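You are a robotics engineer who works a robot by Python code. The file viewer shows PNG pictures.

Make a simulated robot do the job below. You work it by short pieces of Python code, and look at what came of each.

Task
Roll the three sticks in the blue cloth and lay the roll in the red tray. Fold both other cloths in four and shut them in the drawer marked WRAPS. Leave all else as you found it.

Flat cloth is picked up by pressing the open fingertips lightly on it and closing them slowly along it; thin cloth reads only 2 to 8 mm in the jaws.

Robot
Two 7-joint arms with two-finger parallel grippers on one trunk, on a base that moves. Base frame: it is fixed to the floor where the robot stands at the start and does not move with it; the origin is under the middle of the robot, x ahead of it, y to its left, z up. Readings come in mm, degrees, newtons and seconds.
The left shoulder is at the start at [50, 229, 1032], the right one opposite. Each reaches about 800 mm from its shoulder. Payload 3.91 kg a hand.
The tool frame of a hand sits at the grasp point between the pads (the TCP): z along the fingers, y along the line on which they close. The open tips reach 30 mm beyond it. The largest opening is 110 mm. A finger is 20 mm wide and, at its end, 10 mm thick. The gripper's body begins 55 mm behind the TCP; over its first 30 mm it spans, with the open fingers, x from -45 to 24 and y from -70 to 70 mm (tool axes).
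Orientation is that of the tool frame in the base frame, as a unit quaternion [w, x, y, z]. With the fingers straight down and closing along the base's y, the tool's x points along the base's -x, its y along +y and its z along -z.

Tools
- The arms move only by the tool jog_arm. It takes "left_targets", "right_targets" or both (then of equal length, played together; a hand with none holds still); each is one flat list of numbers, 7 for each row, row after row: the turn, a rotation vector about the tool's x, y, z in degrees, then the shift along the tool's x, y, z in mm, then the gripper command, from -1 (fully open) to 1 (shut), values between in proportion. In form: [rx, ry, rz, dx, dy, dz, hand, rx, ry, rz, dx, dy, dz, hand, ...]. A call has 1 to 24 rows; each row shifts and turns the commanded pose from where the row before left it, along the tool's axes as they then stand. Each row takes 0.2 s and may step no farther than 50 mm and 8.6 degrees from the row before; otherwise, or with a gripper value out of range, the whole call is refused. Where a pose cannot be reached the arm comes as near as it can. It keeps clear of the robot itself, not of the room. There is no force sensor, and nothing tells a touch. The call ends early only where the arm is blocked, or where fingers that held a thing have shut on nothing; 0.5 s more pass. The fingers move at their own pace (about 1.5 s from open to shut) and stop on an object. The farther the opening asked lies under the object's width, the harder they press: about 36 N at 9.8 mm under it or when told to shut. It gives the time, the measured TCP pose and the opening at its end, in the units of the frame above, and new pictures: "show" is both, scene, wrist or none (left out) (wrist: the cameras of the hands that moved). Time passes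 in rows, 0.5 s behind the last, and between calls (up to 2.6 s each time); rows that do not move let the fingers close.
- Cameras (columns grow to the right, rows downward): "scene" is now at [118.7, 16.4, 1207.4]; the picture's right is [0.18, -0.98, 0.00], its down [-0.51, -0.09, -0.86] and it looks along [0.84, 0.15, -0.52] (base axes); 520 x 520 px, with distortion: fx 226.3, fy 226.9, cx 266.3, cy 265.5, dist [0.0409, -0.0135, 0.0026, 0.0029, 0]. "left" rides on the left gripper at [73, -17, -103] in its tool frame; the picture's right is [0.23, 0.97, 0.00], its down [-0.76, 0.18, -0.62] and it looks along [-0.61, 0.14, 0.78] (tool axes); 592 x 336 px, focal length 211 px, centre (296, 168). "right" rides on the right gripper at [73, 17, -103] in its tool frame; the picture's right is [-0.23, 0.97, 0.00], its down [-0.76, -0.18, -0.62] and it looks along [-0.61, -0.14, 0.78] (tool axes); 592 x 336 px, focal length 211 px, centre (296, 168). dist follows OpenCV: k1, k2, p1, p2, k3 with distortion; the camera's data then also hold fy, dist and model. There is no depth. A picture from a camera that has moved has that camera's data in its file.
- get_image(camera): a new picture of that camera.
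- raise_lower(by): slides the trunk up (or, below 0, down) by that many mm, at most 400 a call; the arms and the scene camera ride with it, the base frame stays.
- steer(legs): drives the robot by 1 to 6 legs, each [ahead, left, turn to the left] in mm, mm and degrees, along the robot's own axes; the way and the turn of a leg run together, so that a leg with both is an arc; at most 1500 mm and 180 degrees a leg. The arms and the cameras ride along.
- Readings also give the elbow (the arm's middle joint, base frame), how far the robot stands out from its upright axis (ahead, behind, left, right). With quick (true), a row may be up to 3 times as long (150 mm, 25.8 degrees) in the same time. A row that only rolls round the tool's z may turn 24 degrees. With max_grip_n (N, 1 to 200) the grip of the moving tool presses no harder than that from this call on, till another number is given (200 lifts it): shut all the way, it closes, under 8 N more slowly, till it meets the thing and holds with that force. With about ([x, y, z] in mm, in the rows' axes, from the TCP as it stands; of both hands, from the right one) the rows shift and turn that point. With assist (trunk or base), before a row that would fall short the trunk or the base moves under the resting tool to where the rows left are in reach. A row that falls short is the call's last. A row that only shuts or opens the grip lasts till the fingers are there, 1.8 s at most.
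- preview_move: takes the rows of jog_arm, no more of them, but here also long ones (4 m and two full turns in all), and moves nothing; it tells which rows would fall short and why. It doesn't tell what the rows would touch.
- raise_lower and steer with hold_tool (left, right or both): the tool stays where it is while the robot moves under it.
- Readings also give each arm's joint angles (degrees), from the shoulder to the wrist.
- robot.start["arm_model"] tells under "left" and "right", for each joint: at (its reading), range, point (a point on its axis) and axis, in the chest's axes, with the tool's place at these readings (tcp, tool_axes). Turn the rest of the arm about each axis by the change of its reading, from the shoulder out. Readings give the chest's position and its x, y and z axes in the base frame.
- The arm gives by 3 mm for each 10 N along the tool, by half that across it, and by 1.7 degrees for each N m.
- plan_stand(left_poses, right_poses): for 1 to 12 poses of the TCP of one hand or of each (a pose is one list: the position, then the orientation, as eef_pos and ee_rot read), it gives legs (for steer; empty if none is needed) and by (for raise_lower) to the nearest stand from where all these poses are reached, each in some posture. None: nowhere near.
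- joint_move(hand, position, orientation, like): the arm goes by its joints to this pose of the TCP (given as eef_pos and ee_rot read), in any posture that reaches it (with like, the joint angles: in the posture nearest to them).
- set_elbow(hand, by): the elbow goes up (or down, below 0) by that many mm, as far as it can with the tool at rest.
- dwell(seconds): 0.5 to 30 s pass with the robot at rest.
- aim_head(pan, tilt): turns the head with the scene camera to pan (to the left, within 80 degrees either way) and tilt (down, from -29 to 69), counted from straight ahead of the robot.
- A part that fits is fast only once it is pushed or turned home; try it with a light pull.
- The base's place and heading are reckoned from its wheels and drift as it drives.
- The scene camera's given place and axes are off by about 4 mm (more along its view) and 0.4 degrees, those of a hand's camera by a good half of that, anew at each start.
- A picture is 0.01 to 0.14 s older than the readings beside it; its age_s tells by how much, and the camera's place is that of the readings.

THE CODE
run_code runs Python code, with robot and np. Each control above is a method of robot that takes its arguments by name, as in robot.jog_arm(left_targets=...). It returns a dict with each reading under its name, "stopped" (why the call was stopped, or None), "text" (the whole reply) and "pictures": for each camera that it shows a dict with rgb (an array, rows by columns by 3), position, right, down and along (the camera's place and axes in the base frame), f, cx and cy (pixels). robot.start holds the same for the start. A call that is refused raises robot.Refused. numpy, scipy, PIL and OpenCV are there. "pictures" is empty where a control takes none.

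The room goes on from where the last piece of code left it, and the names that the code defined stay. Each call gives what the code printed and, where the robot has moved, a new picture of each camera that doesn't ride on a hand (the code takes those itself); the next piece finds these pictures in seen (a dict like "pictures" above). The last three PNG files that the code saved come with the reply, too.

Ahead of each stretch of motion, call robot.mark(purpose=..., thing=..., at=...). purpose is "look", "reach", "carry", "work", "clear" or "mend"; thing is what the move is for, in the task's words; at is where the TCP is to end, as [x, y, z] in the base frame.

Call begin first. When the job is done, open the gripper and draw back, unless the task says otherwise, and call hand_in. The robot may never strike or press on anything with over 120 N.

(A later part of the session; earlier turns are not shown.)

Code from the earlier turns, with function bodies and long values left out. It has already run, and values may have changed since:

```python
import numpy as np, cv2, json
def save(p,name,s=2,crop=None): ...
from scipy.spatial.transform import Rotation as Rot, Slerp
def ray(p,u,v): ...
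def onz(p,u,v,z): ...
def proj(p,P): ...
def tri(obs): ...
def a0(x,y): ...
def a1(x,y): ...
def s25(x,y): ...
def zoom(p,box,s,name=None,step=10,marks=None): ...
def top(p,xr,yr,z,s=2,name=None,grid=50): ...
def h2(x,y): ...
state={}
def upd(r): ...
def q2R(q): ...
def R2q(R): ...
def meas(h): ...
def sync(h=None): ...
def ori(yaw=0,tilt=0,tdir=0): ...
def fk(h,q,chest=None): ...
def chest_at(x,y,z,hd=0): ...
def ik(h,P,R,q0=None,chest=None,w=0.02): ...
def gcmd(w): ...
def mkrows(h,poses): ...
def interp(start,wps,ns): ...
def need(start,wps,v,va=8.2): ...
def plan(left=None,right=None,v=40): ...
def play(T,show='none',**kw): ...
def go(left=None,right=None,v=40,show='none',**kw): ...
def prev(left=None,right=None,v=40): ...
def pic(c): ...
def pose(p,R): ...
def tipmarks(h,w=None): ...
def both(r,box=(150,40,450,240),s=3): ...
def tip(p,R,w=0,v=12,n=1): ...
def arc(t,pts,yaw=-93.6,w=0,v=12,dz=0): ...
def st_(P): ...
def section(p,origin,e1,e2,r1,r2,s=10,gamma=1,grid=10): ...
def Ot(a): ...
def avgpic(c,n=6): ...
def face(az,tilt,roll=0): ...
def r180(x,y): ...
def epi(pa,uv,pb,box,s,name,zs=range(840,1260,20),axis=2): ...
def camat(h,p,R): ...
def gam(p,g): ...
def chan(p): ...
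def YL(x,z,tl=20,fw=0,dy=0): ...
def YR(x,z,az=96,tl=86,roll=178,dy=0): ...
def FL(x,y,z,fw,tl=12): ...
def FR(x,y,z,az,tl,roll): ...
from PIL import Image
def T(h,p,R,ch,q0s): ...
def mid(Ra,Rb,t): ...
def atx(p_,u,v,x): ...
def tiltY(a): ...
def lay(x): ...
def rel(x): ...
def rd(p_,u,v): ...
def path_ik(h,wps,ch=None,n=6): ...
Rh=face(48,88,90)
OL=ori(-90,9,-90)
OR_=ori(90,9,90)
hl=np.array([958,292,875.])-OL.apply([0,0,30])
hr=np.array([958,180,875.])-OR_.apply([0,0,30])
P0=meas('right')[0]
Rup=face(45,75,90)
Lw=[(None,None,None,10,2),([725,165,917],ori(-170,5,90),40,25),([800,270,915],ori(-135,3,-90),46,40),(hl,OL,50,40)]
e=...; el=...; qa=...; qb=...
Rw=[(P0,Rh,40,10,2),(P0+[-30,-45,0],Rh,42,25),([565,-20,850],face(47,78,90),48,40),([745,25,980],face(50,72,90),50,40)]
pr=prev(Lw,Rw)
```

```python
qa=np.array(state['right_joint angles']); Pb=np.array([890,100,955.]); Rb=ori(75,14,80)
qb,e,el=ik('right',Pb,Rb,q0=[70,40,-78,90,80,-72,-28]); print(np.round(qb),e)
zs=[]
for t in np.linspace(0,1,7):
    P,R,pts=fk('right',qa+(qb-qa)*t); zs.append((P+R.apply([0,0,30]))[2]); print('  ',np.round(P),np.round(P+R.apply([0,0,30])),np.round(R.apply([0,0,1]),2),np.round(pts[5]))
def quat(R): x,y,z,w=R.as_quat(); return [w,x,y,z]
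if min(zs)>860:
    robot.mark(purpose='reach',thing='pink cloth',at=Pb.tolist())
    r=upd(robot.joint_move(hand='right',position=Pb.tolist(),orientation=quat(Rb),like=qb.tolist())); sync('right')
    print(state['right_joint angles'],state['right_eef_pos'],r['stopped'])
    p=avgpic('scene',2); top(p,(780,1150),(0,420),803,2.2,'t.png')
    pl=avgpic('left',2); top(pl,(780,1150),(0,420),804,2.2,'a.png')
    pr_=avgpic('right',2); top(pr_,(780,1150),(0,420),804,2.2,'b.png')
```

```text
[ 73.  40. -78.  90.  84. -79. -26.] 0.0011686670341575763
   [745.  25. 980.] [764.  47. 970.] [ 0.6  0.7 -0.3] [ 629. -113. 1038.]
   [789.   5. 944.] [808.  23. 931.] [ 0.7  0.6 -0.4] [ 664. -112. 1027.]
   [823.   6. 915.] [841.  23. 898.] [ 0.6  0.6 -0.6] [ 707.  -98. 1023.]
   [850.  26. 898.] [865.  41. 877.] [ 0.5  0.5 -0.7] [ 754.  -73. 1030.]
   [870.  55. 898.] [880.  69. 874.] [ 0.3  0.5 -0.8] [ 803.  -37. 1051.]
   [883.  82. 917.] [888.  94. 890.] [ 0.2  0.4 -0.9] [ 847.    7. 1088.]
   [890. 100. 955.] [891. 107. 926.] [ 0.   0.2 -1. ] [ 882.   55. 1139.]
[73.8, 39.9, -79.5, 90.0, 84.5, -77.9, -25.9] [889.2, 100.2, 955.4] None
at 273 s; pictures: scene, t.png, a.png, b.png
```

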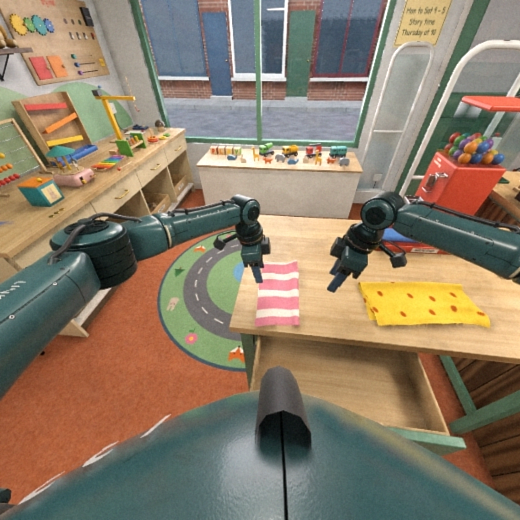

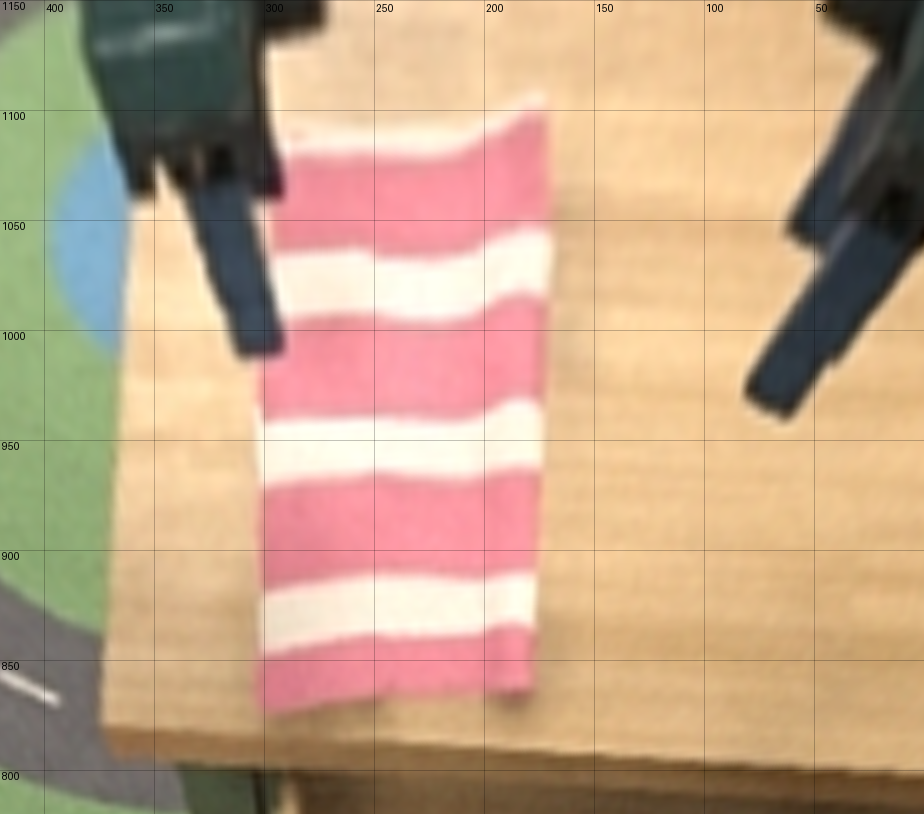

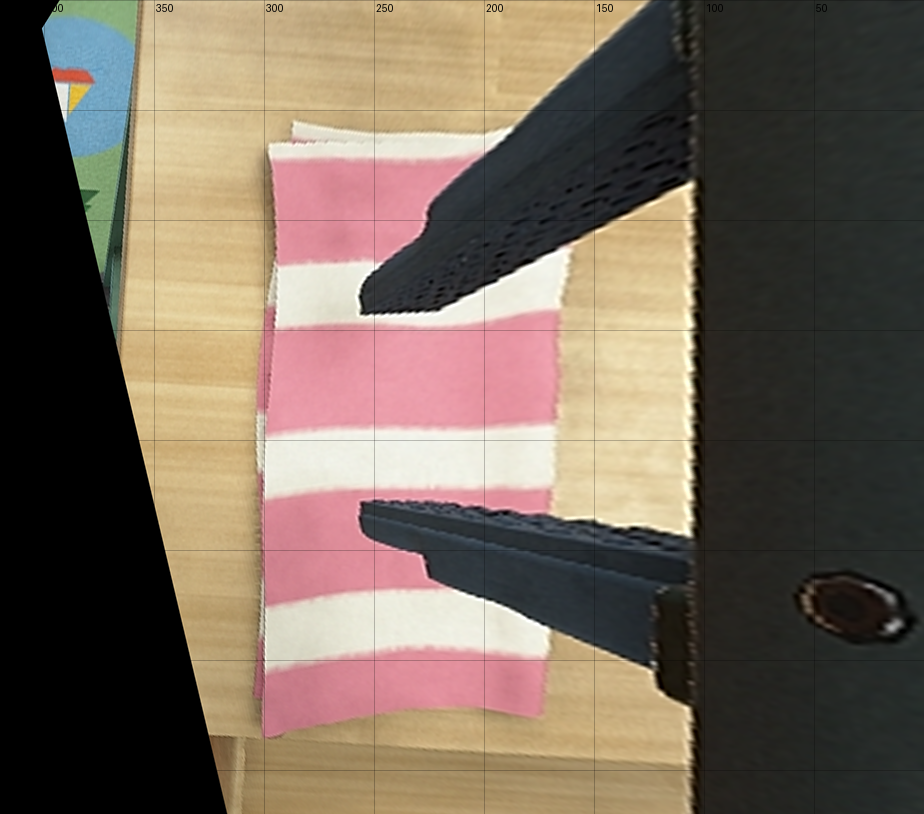

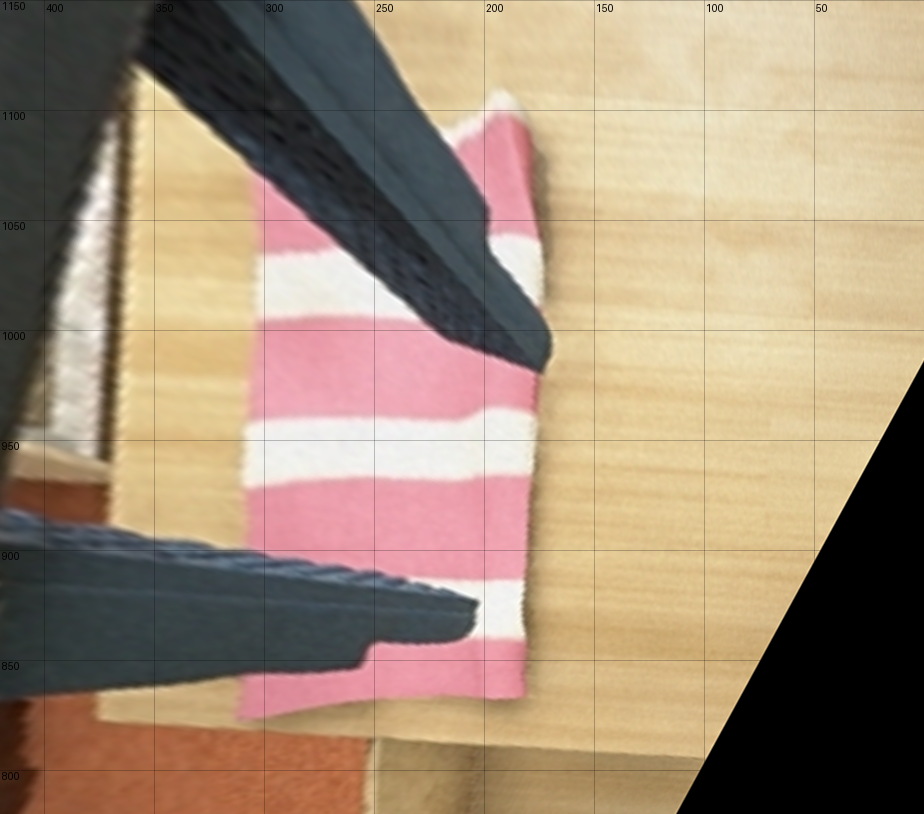

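```python
OL=ori(-91.5,9,-91.5); OR_=ori(88.5,9,88.5)
Rw=[tip((945,172,870),OR_,50,35),tip((959,188.5,826),OR_,50,22),tip((959,188.5,802),OR_,50,8),(None,None,50,10,1)]
pr=prev(None,Rw)
if 'every row' in pr['text']:
    robot.mark(purpose='reach',thing='pink cloth',at=[959,184,832])
    r=go(None,Rw,show='wrist'); r['pictures']['left']=pic('left')
    both(r,(100,0,500,240),2.3)
```

```text
10 rows; every row is in reach
right at [958.5 184.4 832.7] err [-0.4  0.6  1.1] rot err 0.2 w 49.9 q [68, 9, -83, 45, 80, -71, -54] elbow [715.1, -6.0, 1095.2]
at 275 s; pictures: scene, w.png
```

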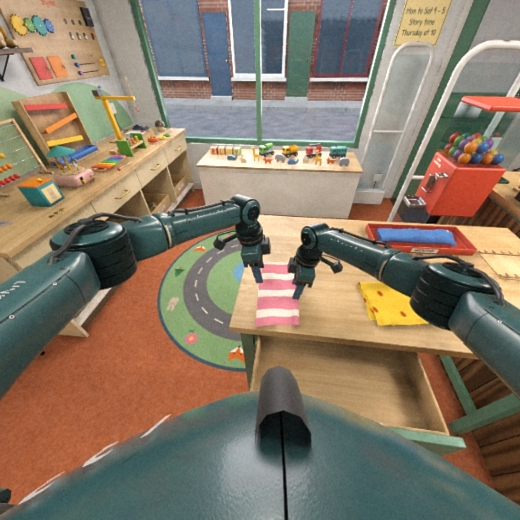

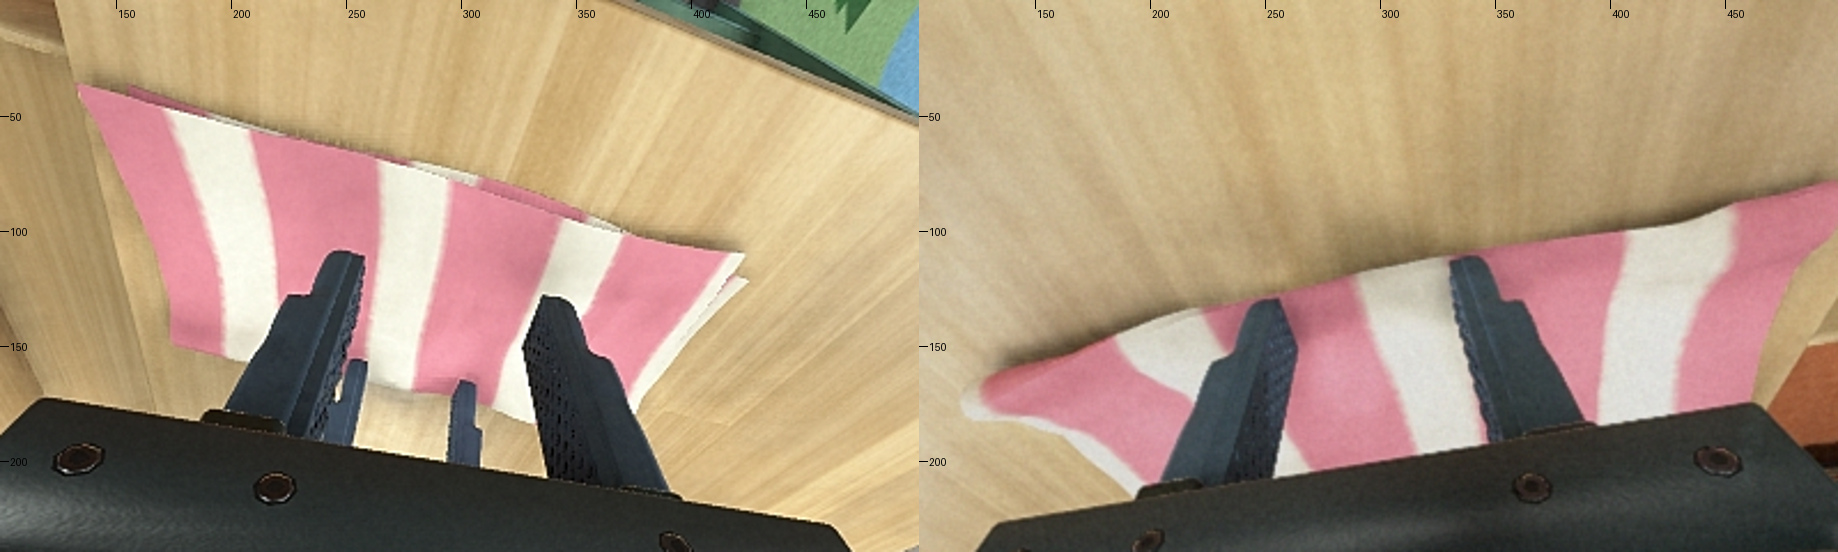

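```python
robot.mark(purpose='work',thing='pink cloth',at=[959,188,858])
r=go(None,[tip((959,188.5,801.2),OR_,50,8),(None,None,0,10,8),(None,None,0,10,2)],show='wrist')
r['pictures']['left']=pic('left'); both(r,(100,0,500,240),2.3); Image.open('w.png').save('a.png')
if not r['stopped'] and state['right_width']>1.2:
    r=go(None,[tip((959,191,830),OR_,0,10)],show='wrist'); r['pictures']['left']=pic('left'); both(r,(100,0,500,240),2.3)
```

```text
right at [958.3 184.3 832.7] err [-0.6  0.5  1.9] rot err 0.5 w 2.5 q [68, 9, -83, 44, 80, -71, -54] elbow [715.1, -6.0, 1095.2]
right at [958.8 185.5 859.3] err [-0.1 -0.8 -0.3] rot err 0.5 w 2.5 q [71, 11, -84, 49, 82, -73, -51] elbow [720.1, -16.0, 1109.9]
at 280 s; pictures: scene, a.png, w.png
```

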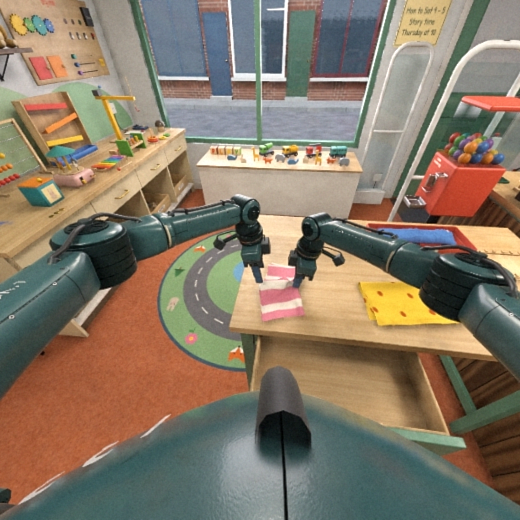

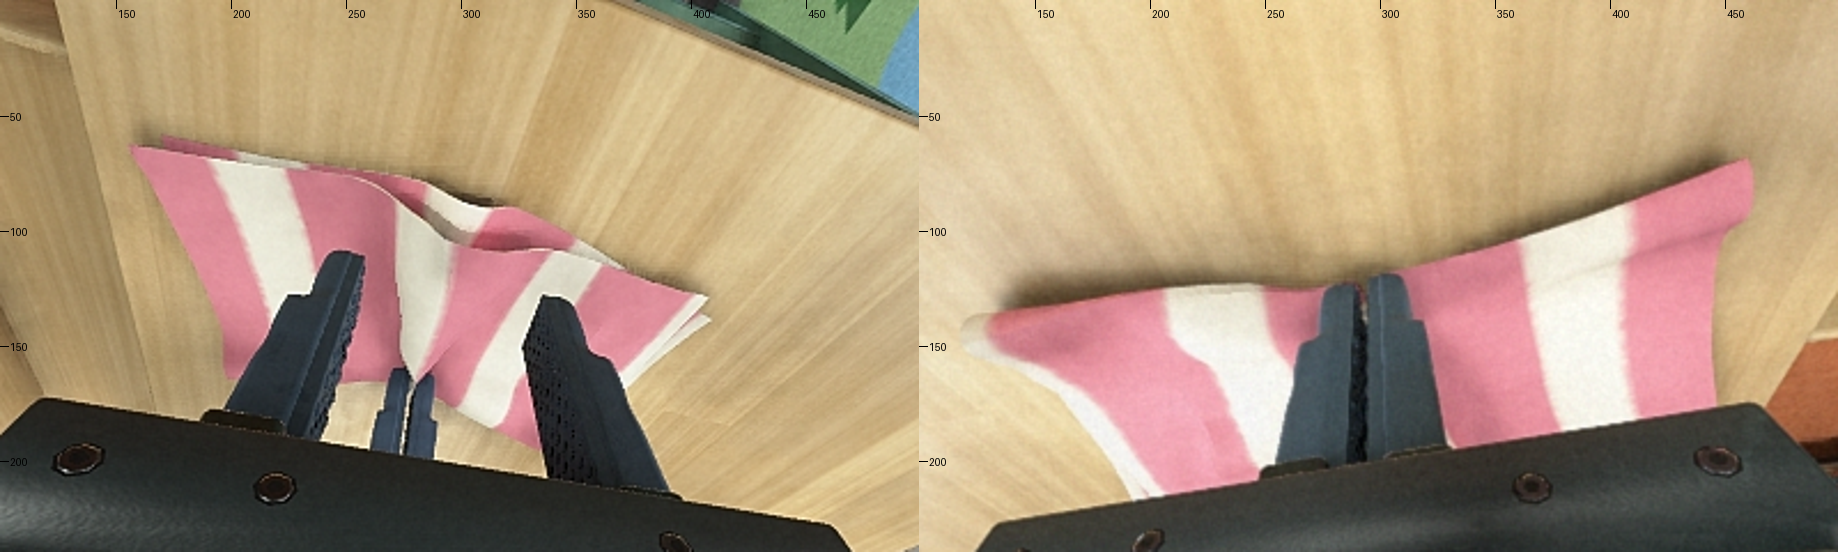

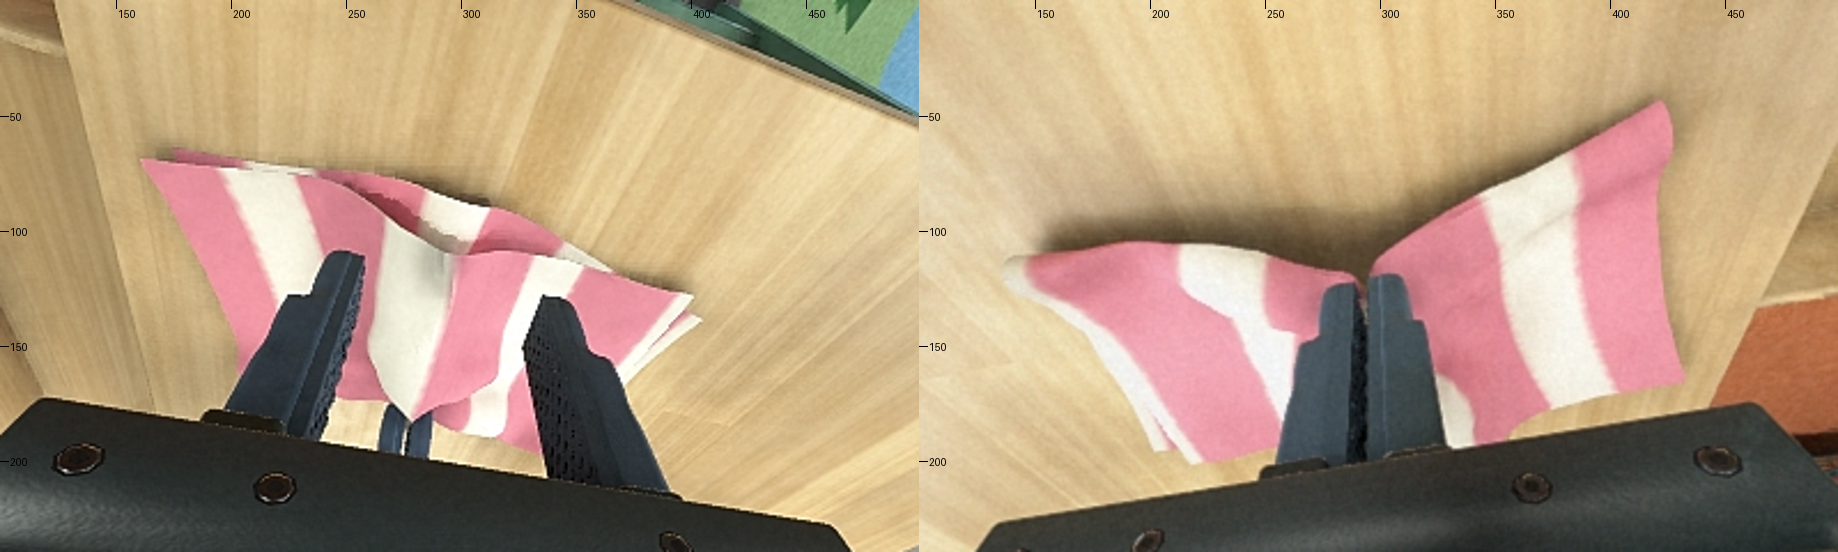

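```python
pl=avgpic('left',2); top(pl,(820,1100),(160,340),804,4,'a.png',20)
p=avgpic('scene',3); zoom(p,(235,240,335,335),9,'t.png')
```

```text
at 280 s; pictures: a.png, t.png
```

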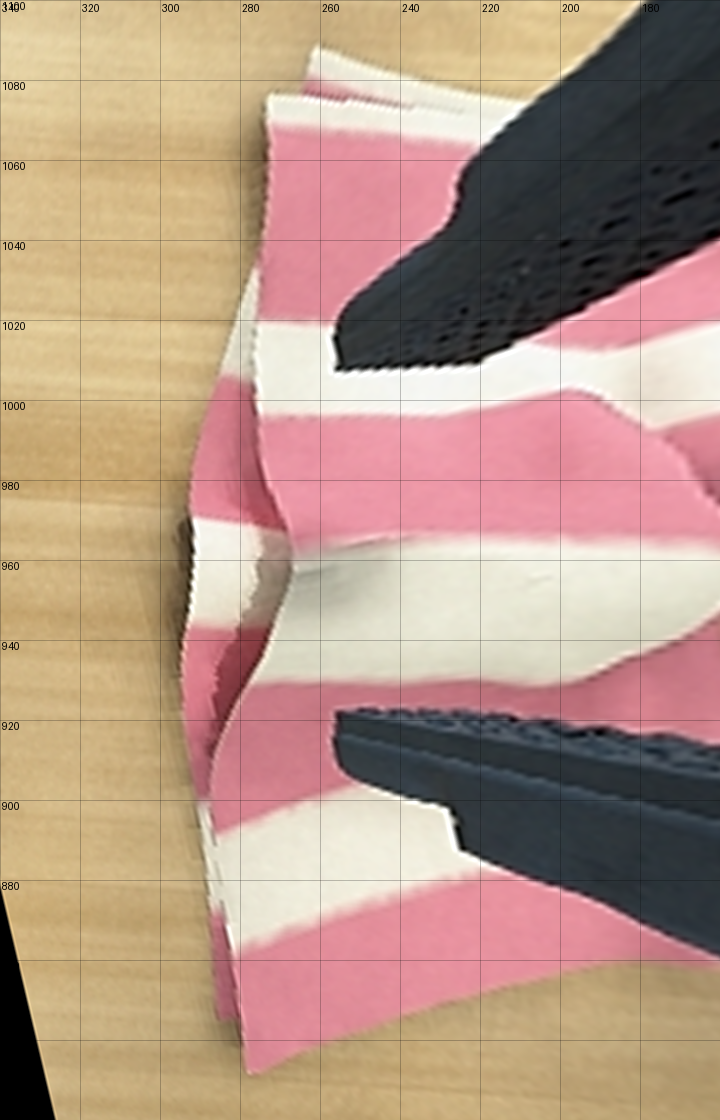

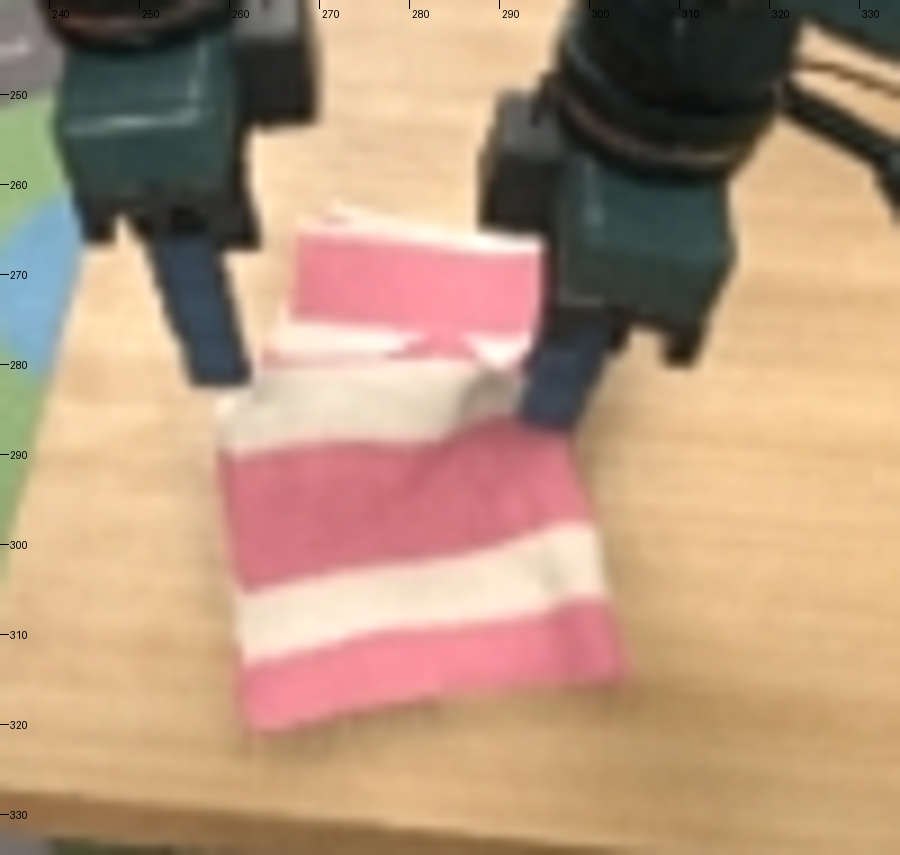

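```python
OL=ori(-91.5,12,-91.5); OR2=ori(88.5,15,88.5)
Lw=[tip((959,272,835),OL,54,22),tip((959,267,803),OL,54,10),(None,None,54,10,1)]
Rw=[tip((959,191,828),OR2,0,10),tip((959,191,822),OR2,0,10),(None,None,0,10,1)]
pr=prev(Lw,Rw)
if 'every row' in pr['text']:
    robot.mark(purpose='reach',thing='pink cloth',at=[959,273,832])
    r=go(Lw,Rw,show='wrist'); both(r,(100,0,500,240),2.3)
```

```text
8 rows; every row is in reach
left at [958.9 273.2 834.9] err [-0.3 -0.   2.6] rot err 0.2 w 54.2 q [70, 0, -90, 34, 89, -68, -60] elbow [714.1, 461.0, 1107.0]
right at [958.5 182.9 850.7] err [-0.3 -0.3 -0.3] rot err 0.4 w 2.5 q [68, 13, -81, 49, 84, -70, -55] elbow [714.0, -28.0, 1099.1]
at 282 s; pictures: scene, w.png
```

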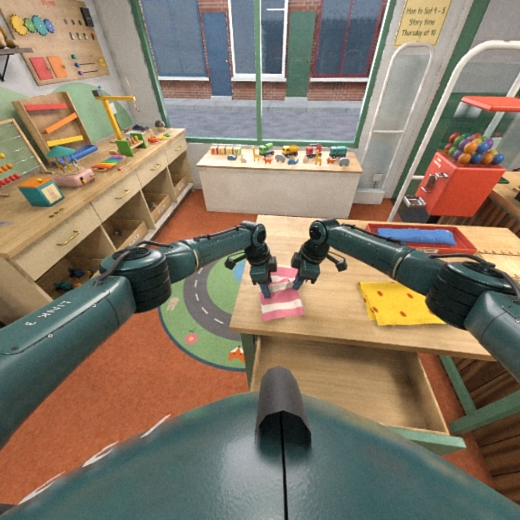

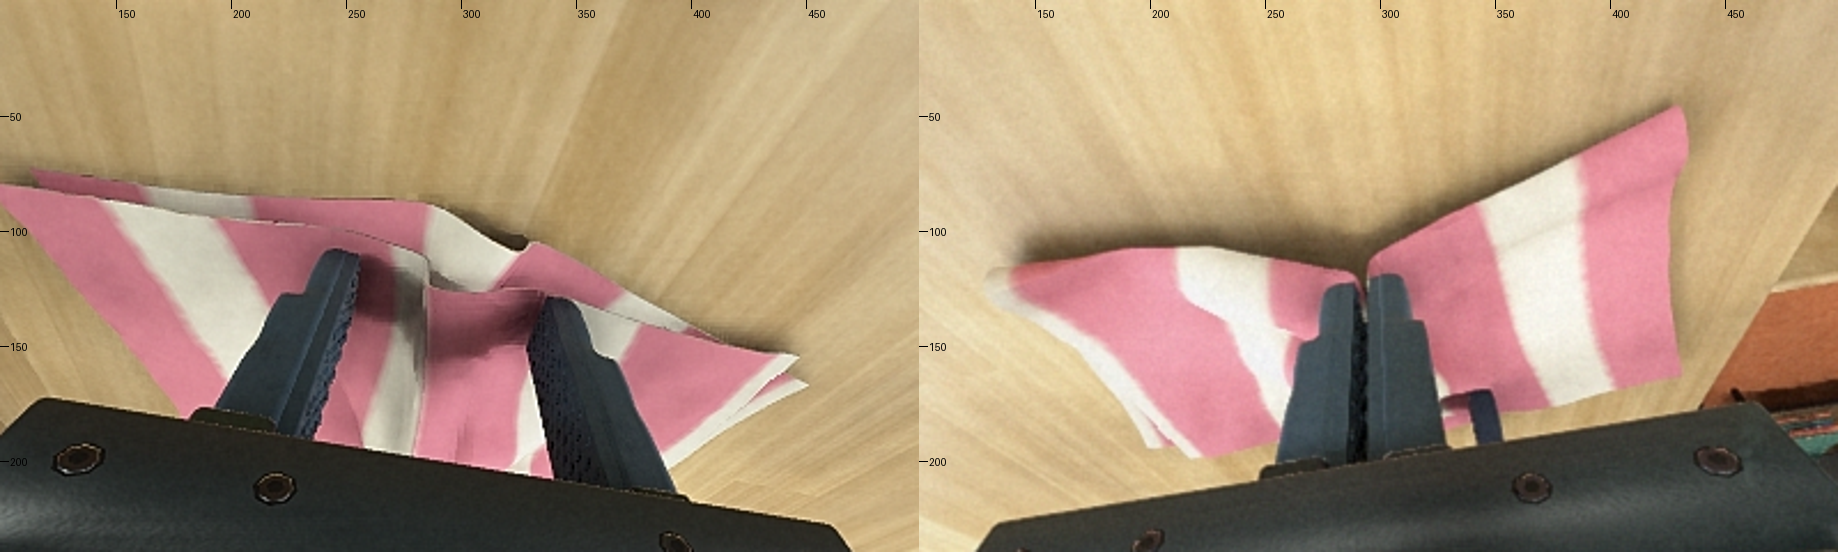

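```python
robot.mark(purpose='work',thing='pink cloth',at=[959,273,832])
r=go([(None,None,0,10,9),(None,None,0,10,2)],None,show='wrist'); r['pictures']['right']=pic('right'); both(r,(100,0,500,240),2.3)
zoom(r['pictures']['left'],(220,60,380,180),7,'a.png')
```

```text
left at [959.1 272.4 835. ] err [-0.1 -0.8  2.7] rot err 0.3 w 8.4 q [70, 0, -90, 35, 89, -68, -60] elbow [713.9, 461.9, 1105.9]
at 301 s; pictures: scene, w.png, a.png
```

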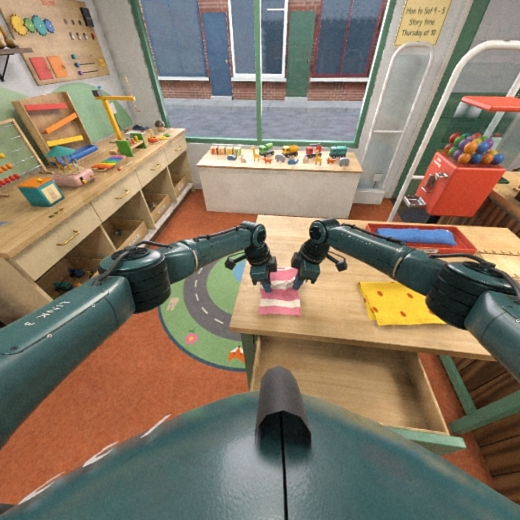

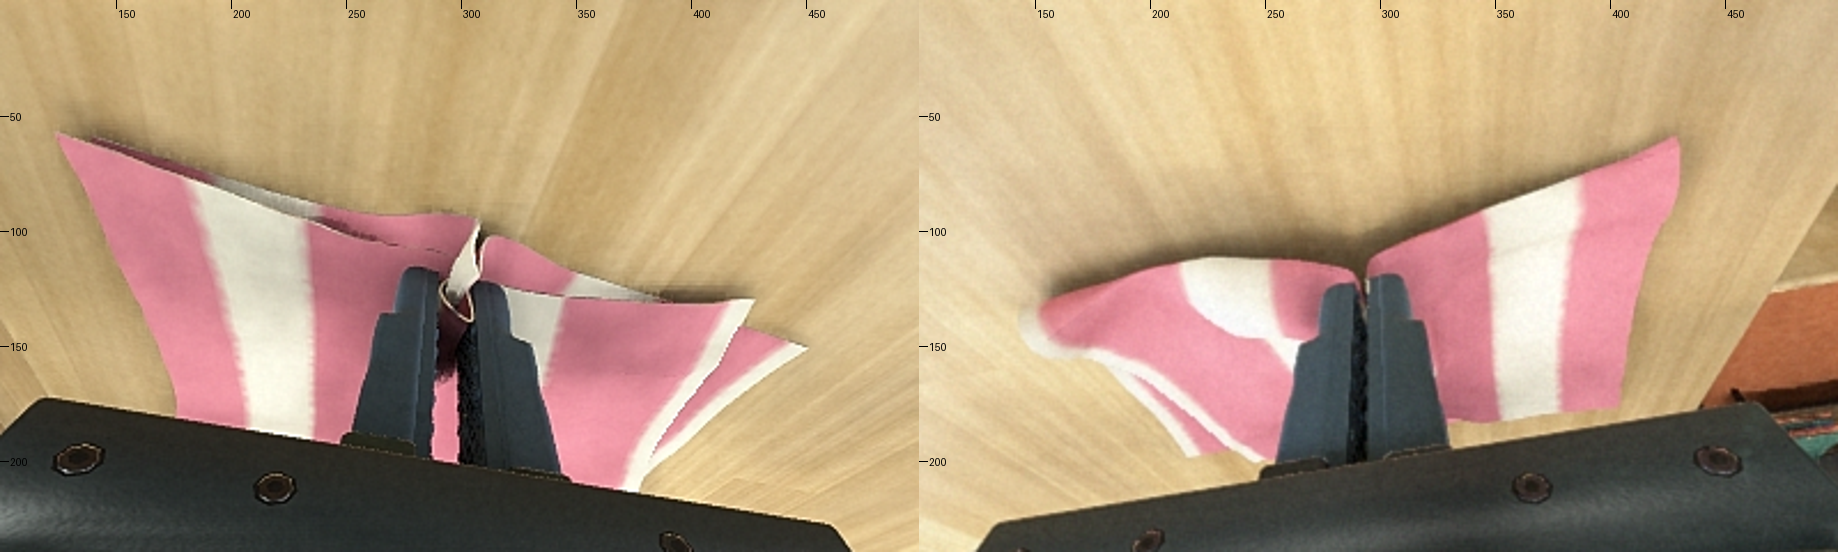

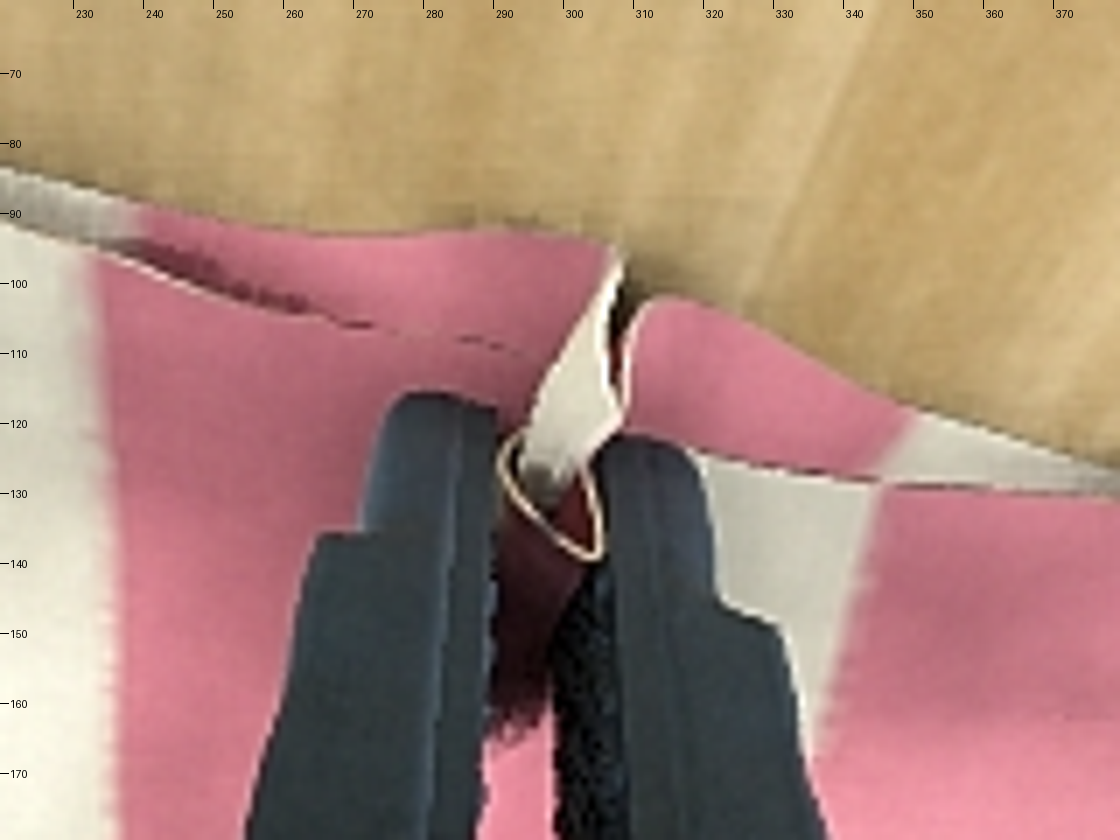

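```python
r=go([tip((959,272,825),OL,0,8),tip((959,280,850),OL,0,10)],[tip((959,190,830),OR2,0,8),tip((959,190,850),ori(88.5,12,88.5),0,10)],show='wrist'); both(r,(100,0,500,240),2.3)
zoom(r['pictures']['left'],(220,60,380,180),7,'a.png')
p=avgpic('scene',2); zoom(p,(235,235,335,335),9,'t.png')
```

```text
left at [958.1 283.3 878.9] err [-1.1 -2.9 -0.4] rot err 0.4 w 2.8 q [75, 6, -91, 46, 91, -70, -54] elbow [721.0, 496.1, 1131.0]
right at [958.7 186.  879.5] err [-0.1  2.2  0.2] rot err 0.6 w 2.5 q [71, 14, -82, 53, 83, -74, -51] elbow [719.0, -30.8, 1114.1]
at 302 s; pictures: scene, w.png, a.png, t.png
```

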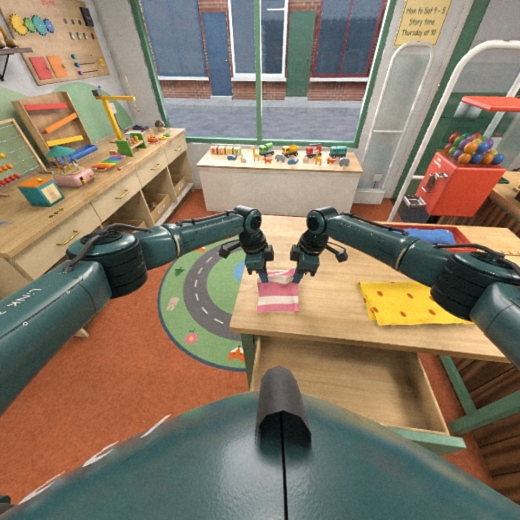

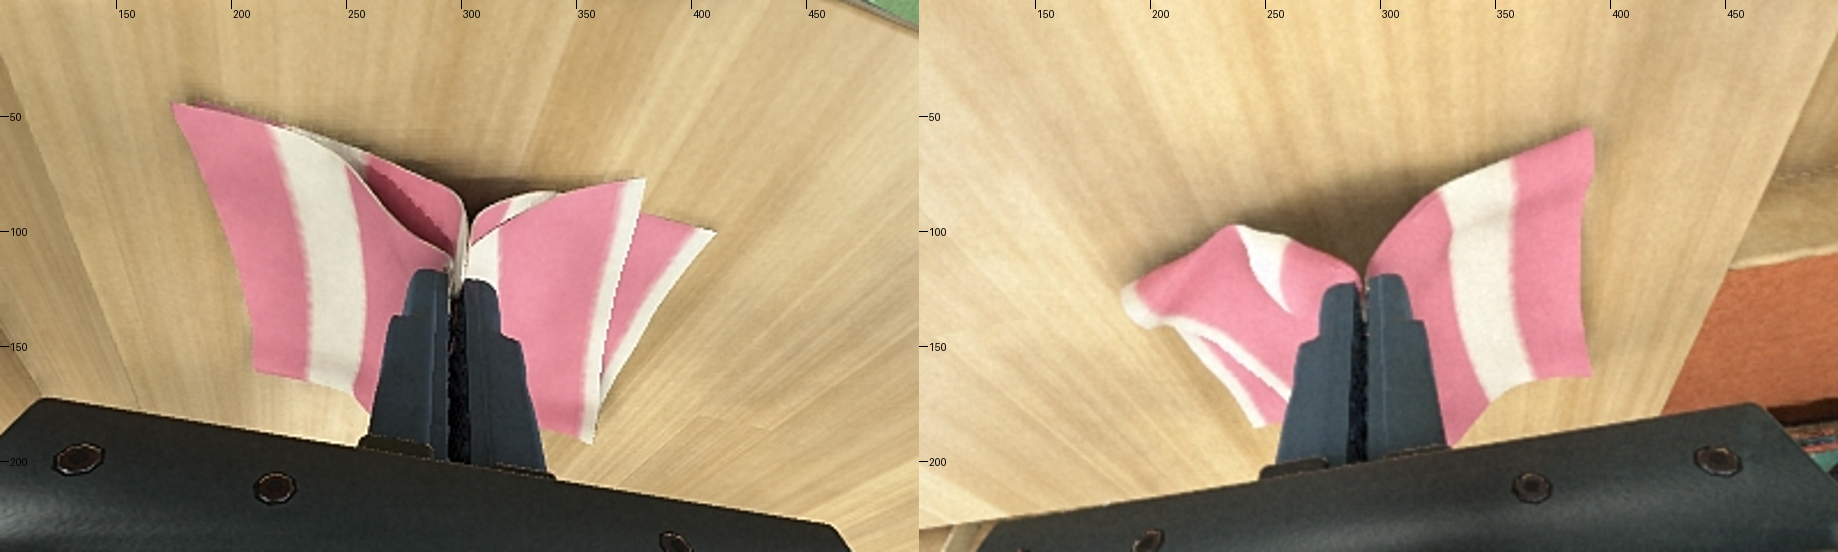

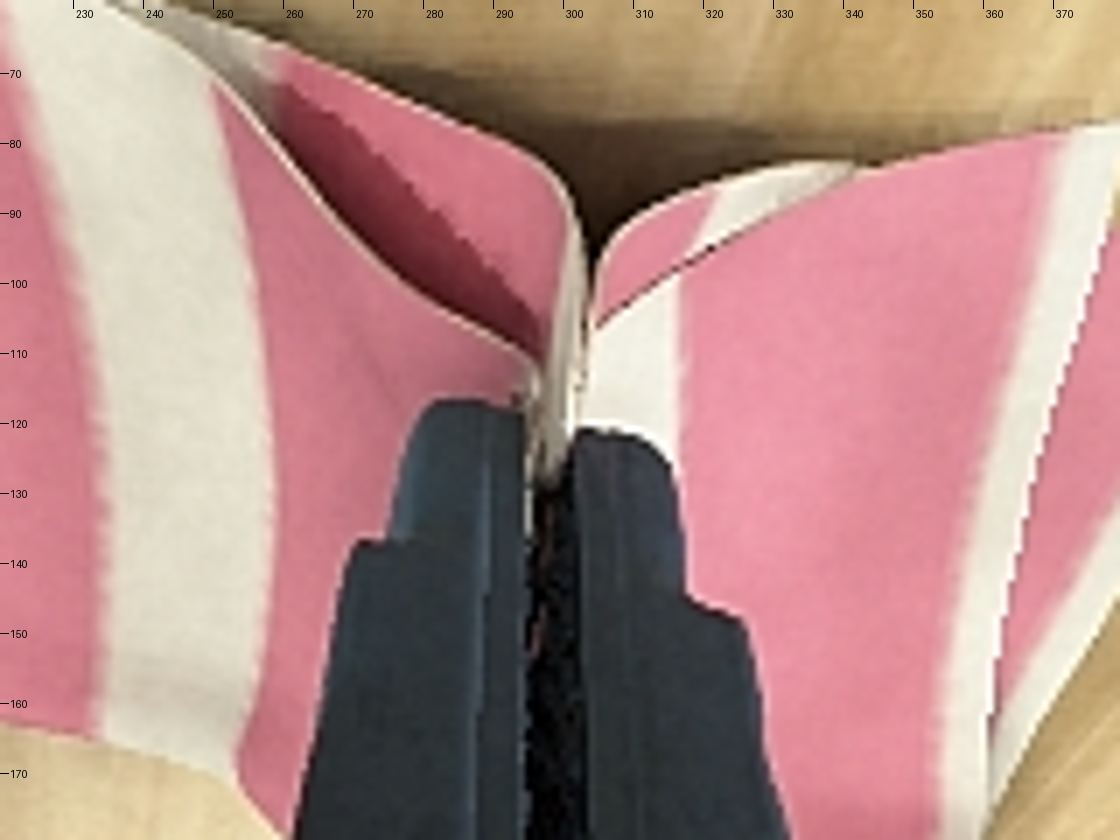

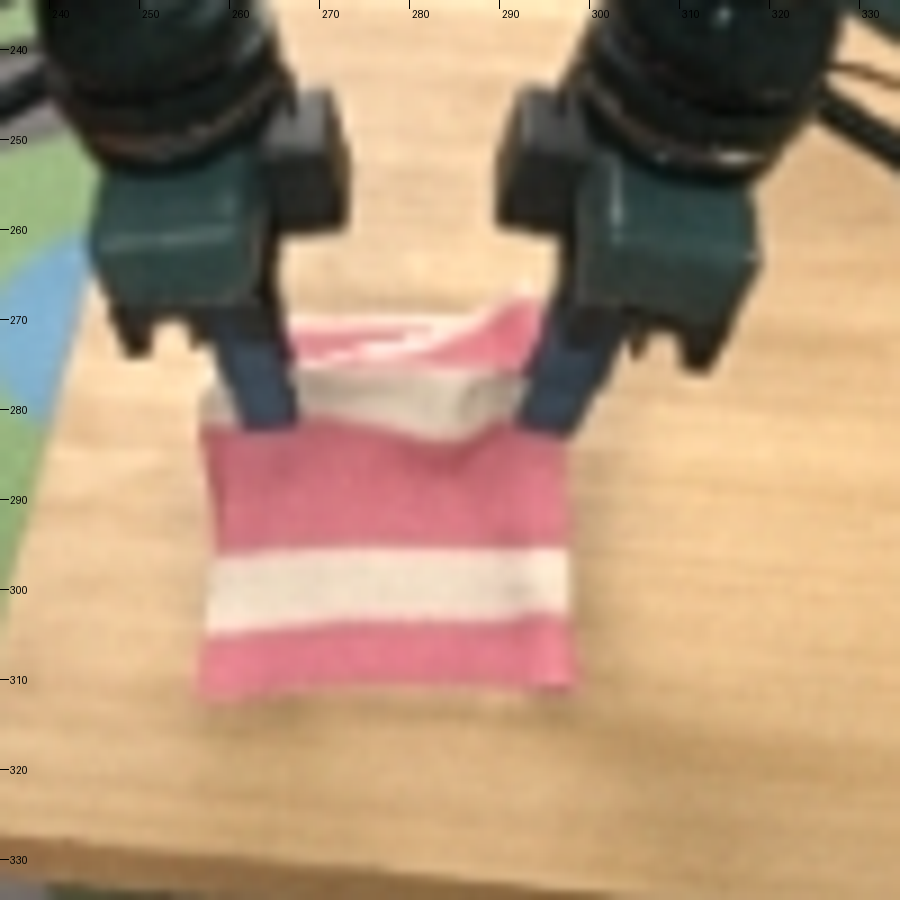

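```python
def pair(c,sp,yaw=-3.4,a=0,ln=12,v=20,w=0,n=1):
    """c: midpoint of the tips; yaw: azimuth of the closing line; a>0: tips lean along +closing line (bodies toward the robot)"""
    c=np.array(c,float); yv=np.array([-np.sin(np.radians(yaw)),np.cos(np.radians(yaw)),0])
    T=Rot.from_rotvec(-yv*np.radians(a))
    return (tip(c+yv*sp/2,T*ori(yaw-90,ln,yaw-90),w,v,n),tip(c-yv*sp/2,T*ori(yaw+90,ln,yaw+90),w,v,n))
def pairs(*ps): return [p_[0] for p_ in ps],[p_[1] for p_ in ps]
Lw,Rw=pairs(pair((959,235,865),85.5,-1.5,v=12),pair((955,234,930),85.5,-1.5,v=20),pair((900,220,940),85.5,-2.5,v=22),pair((785,196,935),85.5,v=22))
L2,R2=pairs(pair((792,195,812),85.5),pair((780,196,790),85.5),pair((685,201,710),85.5,a=14))
pr=prev(Lw+L2,Rw+R2)
robot.mark(purpose='carry',thing='pink cloth',at=[785,244,964])
r=go(Lw,Rw,show='wrist'); both(r,(100,0,500,240),2.3)
p=avgpic('scene',2); zoom(p,(235,270,355,380),8,'t.png')
```

```text
31 rows; every row is in reach
left at [787.4 244.7 964.3] err [-0.5 -0.2 -0. ] rot err 0.4 w 2.8 q [83, 21, -93, 101, 86, -74, -14] elbow [713.9, 575.0, 1174.0]
right at [781.9 146.7 964.6] err [-0.2 -0.4  0.3] rot err 0.5 w 2.5 q [74, 42, -82, 113, 81, -81, -16] elbow [665.1, -170.0, 1144.0]
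at 306 s; pictures: scene, w.png, t.png
```

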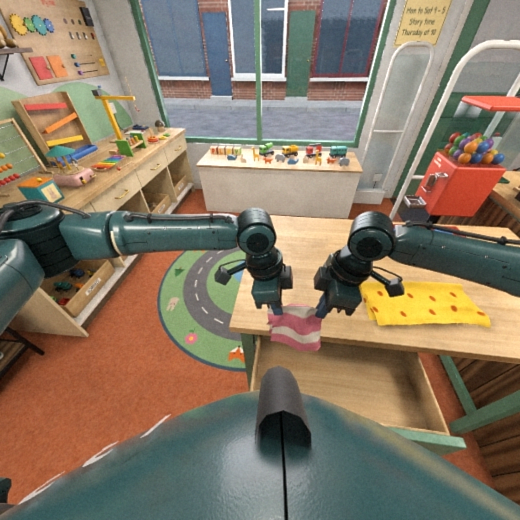

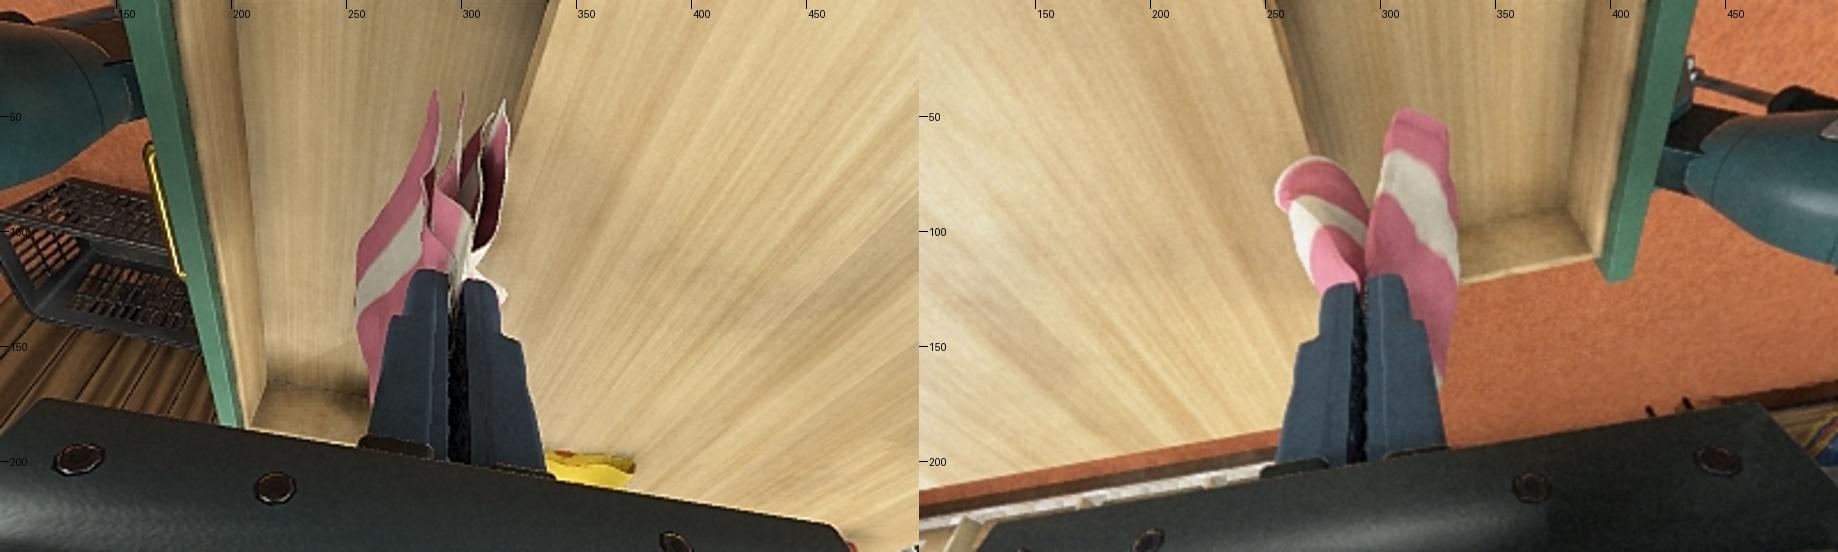

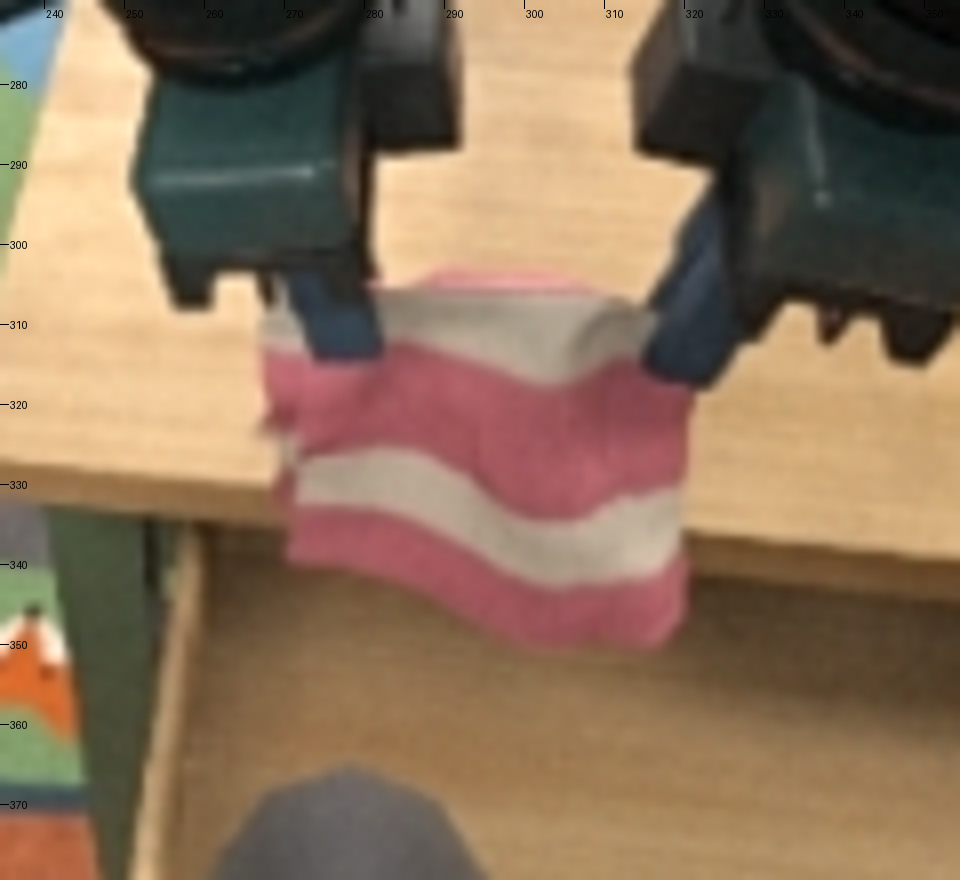

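```python
pl,pr_=r['pictures']['left'],r['pictures']['right']
print(tri([(p,270.5,339.7),(pl,289,39)]),tri([(p,315,350),(pr_,322,50)]))
for nm,p_,u,v in [('far tube',pr_,258,78),('far tube2',pr_,272,67),('near tube',pr_,307,47),('L2',pl,300,39),('L3',pl,314,48),('L4',pl,319,42),('bulge',pl,254,110)]:
    print(nm,[np.round(onz(p_,u,v,z)) for z in (825,840)])
```

```text
(array([772.8, 257.6, 826.4]), [array([-0.7,  0.5]), array([0.9, 2.5])]) (array([749.2, 146.4, 833.3]), [array([0.3, 0.4]), array([-0.6,  1.1])])
far tube [array([821., 157., 825.]), array([817., 150., 840.])]
far tube2 [array([802., 150., 825.]), array([799., 144., 840.])]
near tube [array([762., 142., 825.]), array([762., 136., 840.])]
L2 [array([782., 261., 825.]), array([782., 266., 840.])]
L3 [array([797., 256., 825.]), array([796., 261., 840.])]
L4 [array([801., 262., 825.]), array([799., 267., 840.])]
bulge [array([739., 170., 825.]), array([742., 182., 840.])]
at 306 s; pictures: none, as the robot has not moved
```

```python
Lw,Rw=pairs(pair((760,197,885),85.5,a=8,v=20),pair((775,196,840),85.5,a=24,v=18),pair((789,195,806),85.5,a=32,v=14),pair((780,196,795),85.5,a=32,v=8),pair((752,198,783),85.5,a=30,v=10))
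L2,R2=pairs(pair((683,202,711),85.5,a=13,v=12))
pr=prev(Lw+L2,Rw+R2)
if 'every row' in pr['text']:
    r=go(Lw,Rw,show='wrist'); both(r,(100,0,500,240),2.3)
    p=avgpic('scene',2); zoom(p,(235,290,355,400),8,'t.png')
```

```text
22 rows; every row is in reach
left at [740.8 247.1 808.6] err [ 0.5 -0.7  0.2] rot err 0.1 w 2.8 q [65, 20, -113, 111, 21, -66, 16] elbow [685.0, 570.9, 1074.8]
right at [734.9 150.4 809.4] err [0.5 0.4 1. ] rot err 0.1 w 2.2 q [50, 42, -99, 121, 12, -68, 8] elbow [613.9, -172.1, 1050.0]
at 312 s; pictures: scene, w.png, t.png
```

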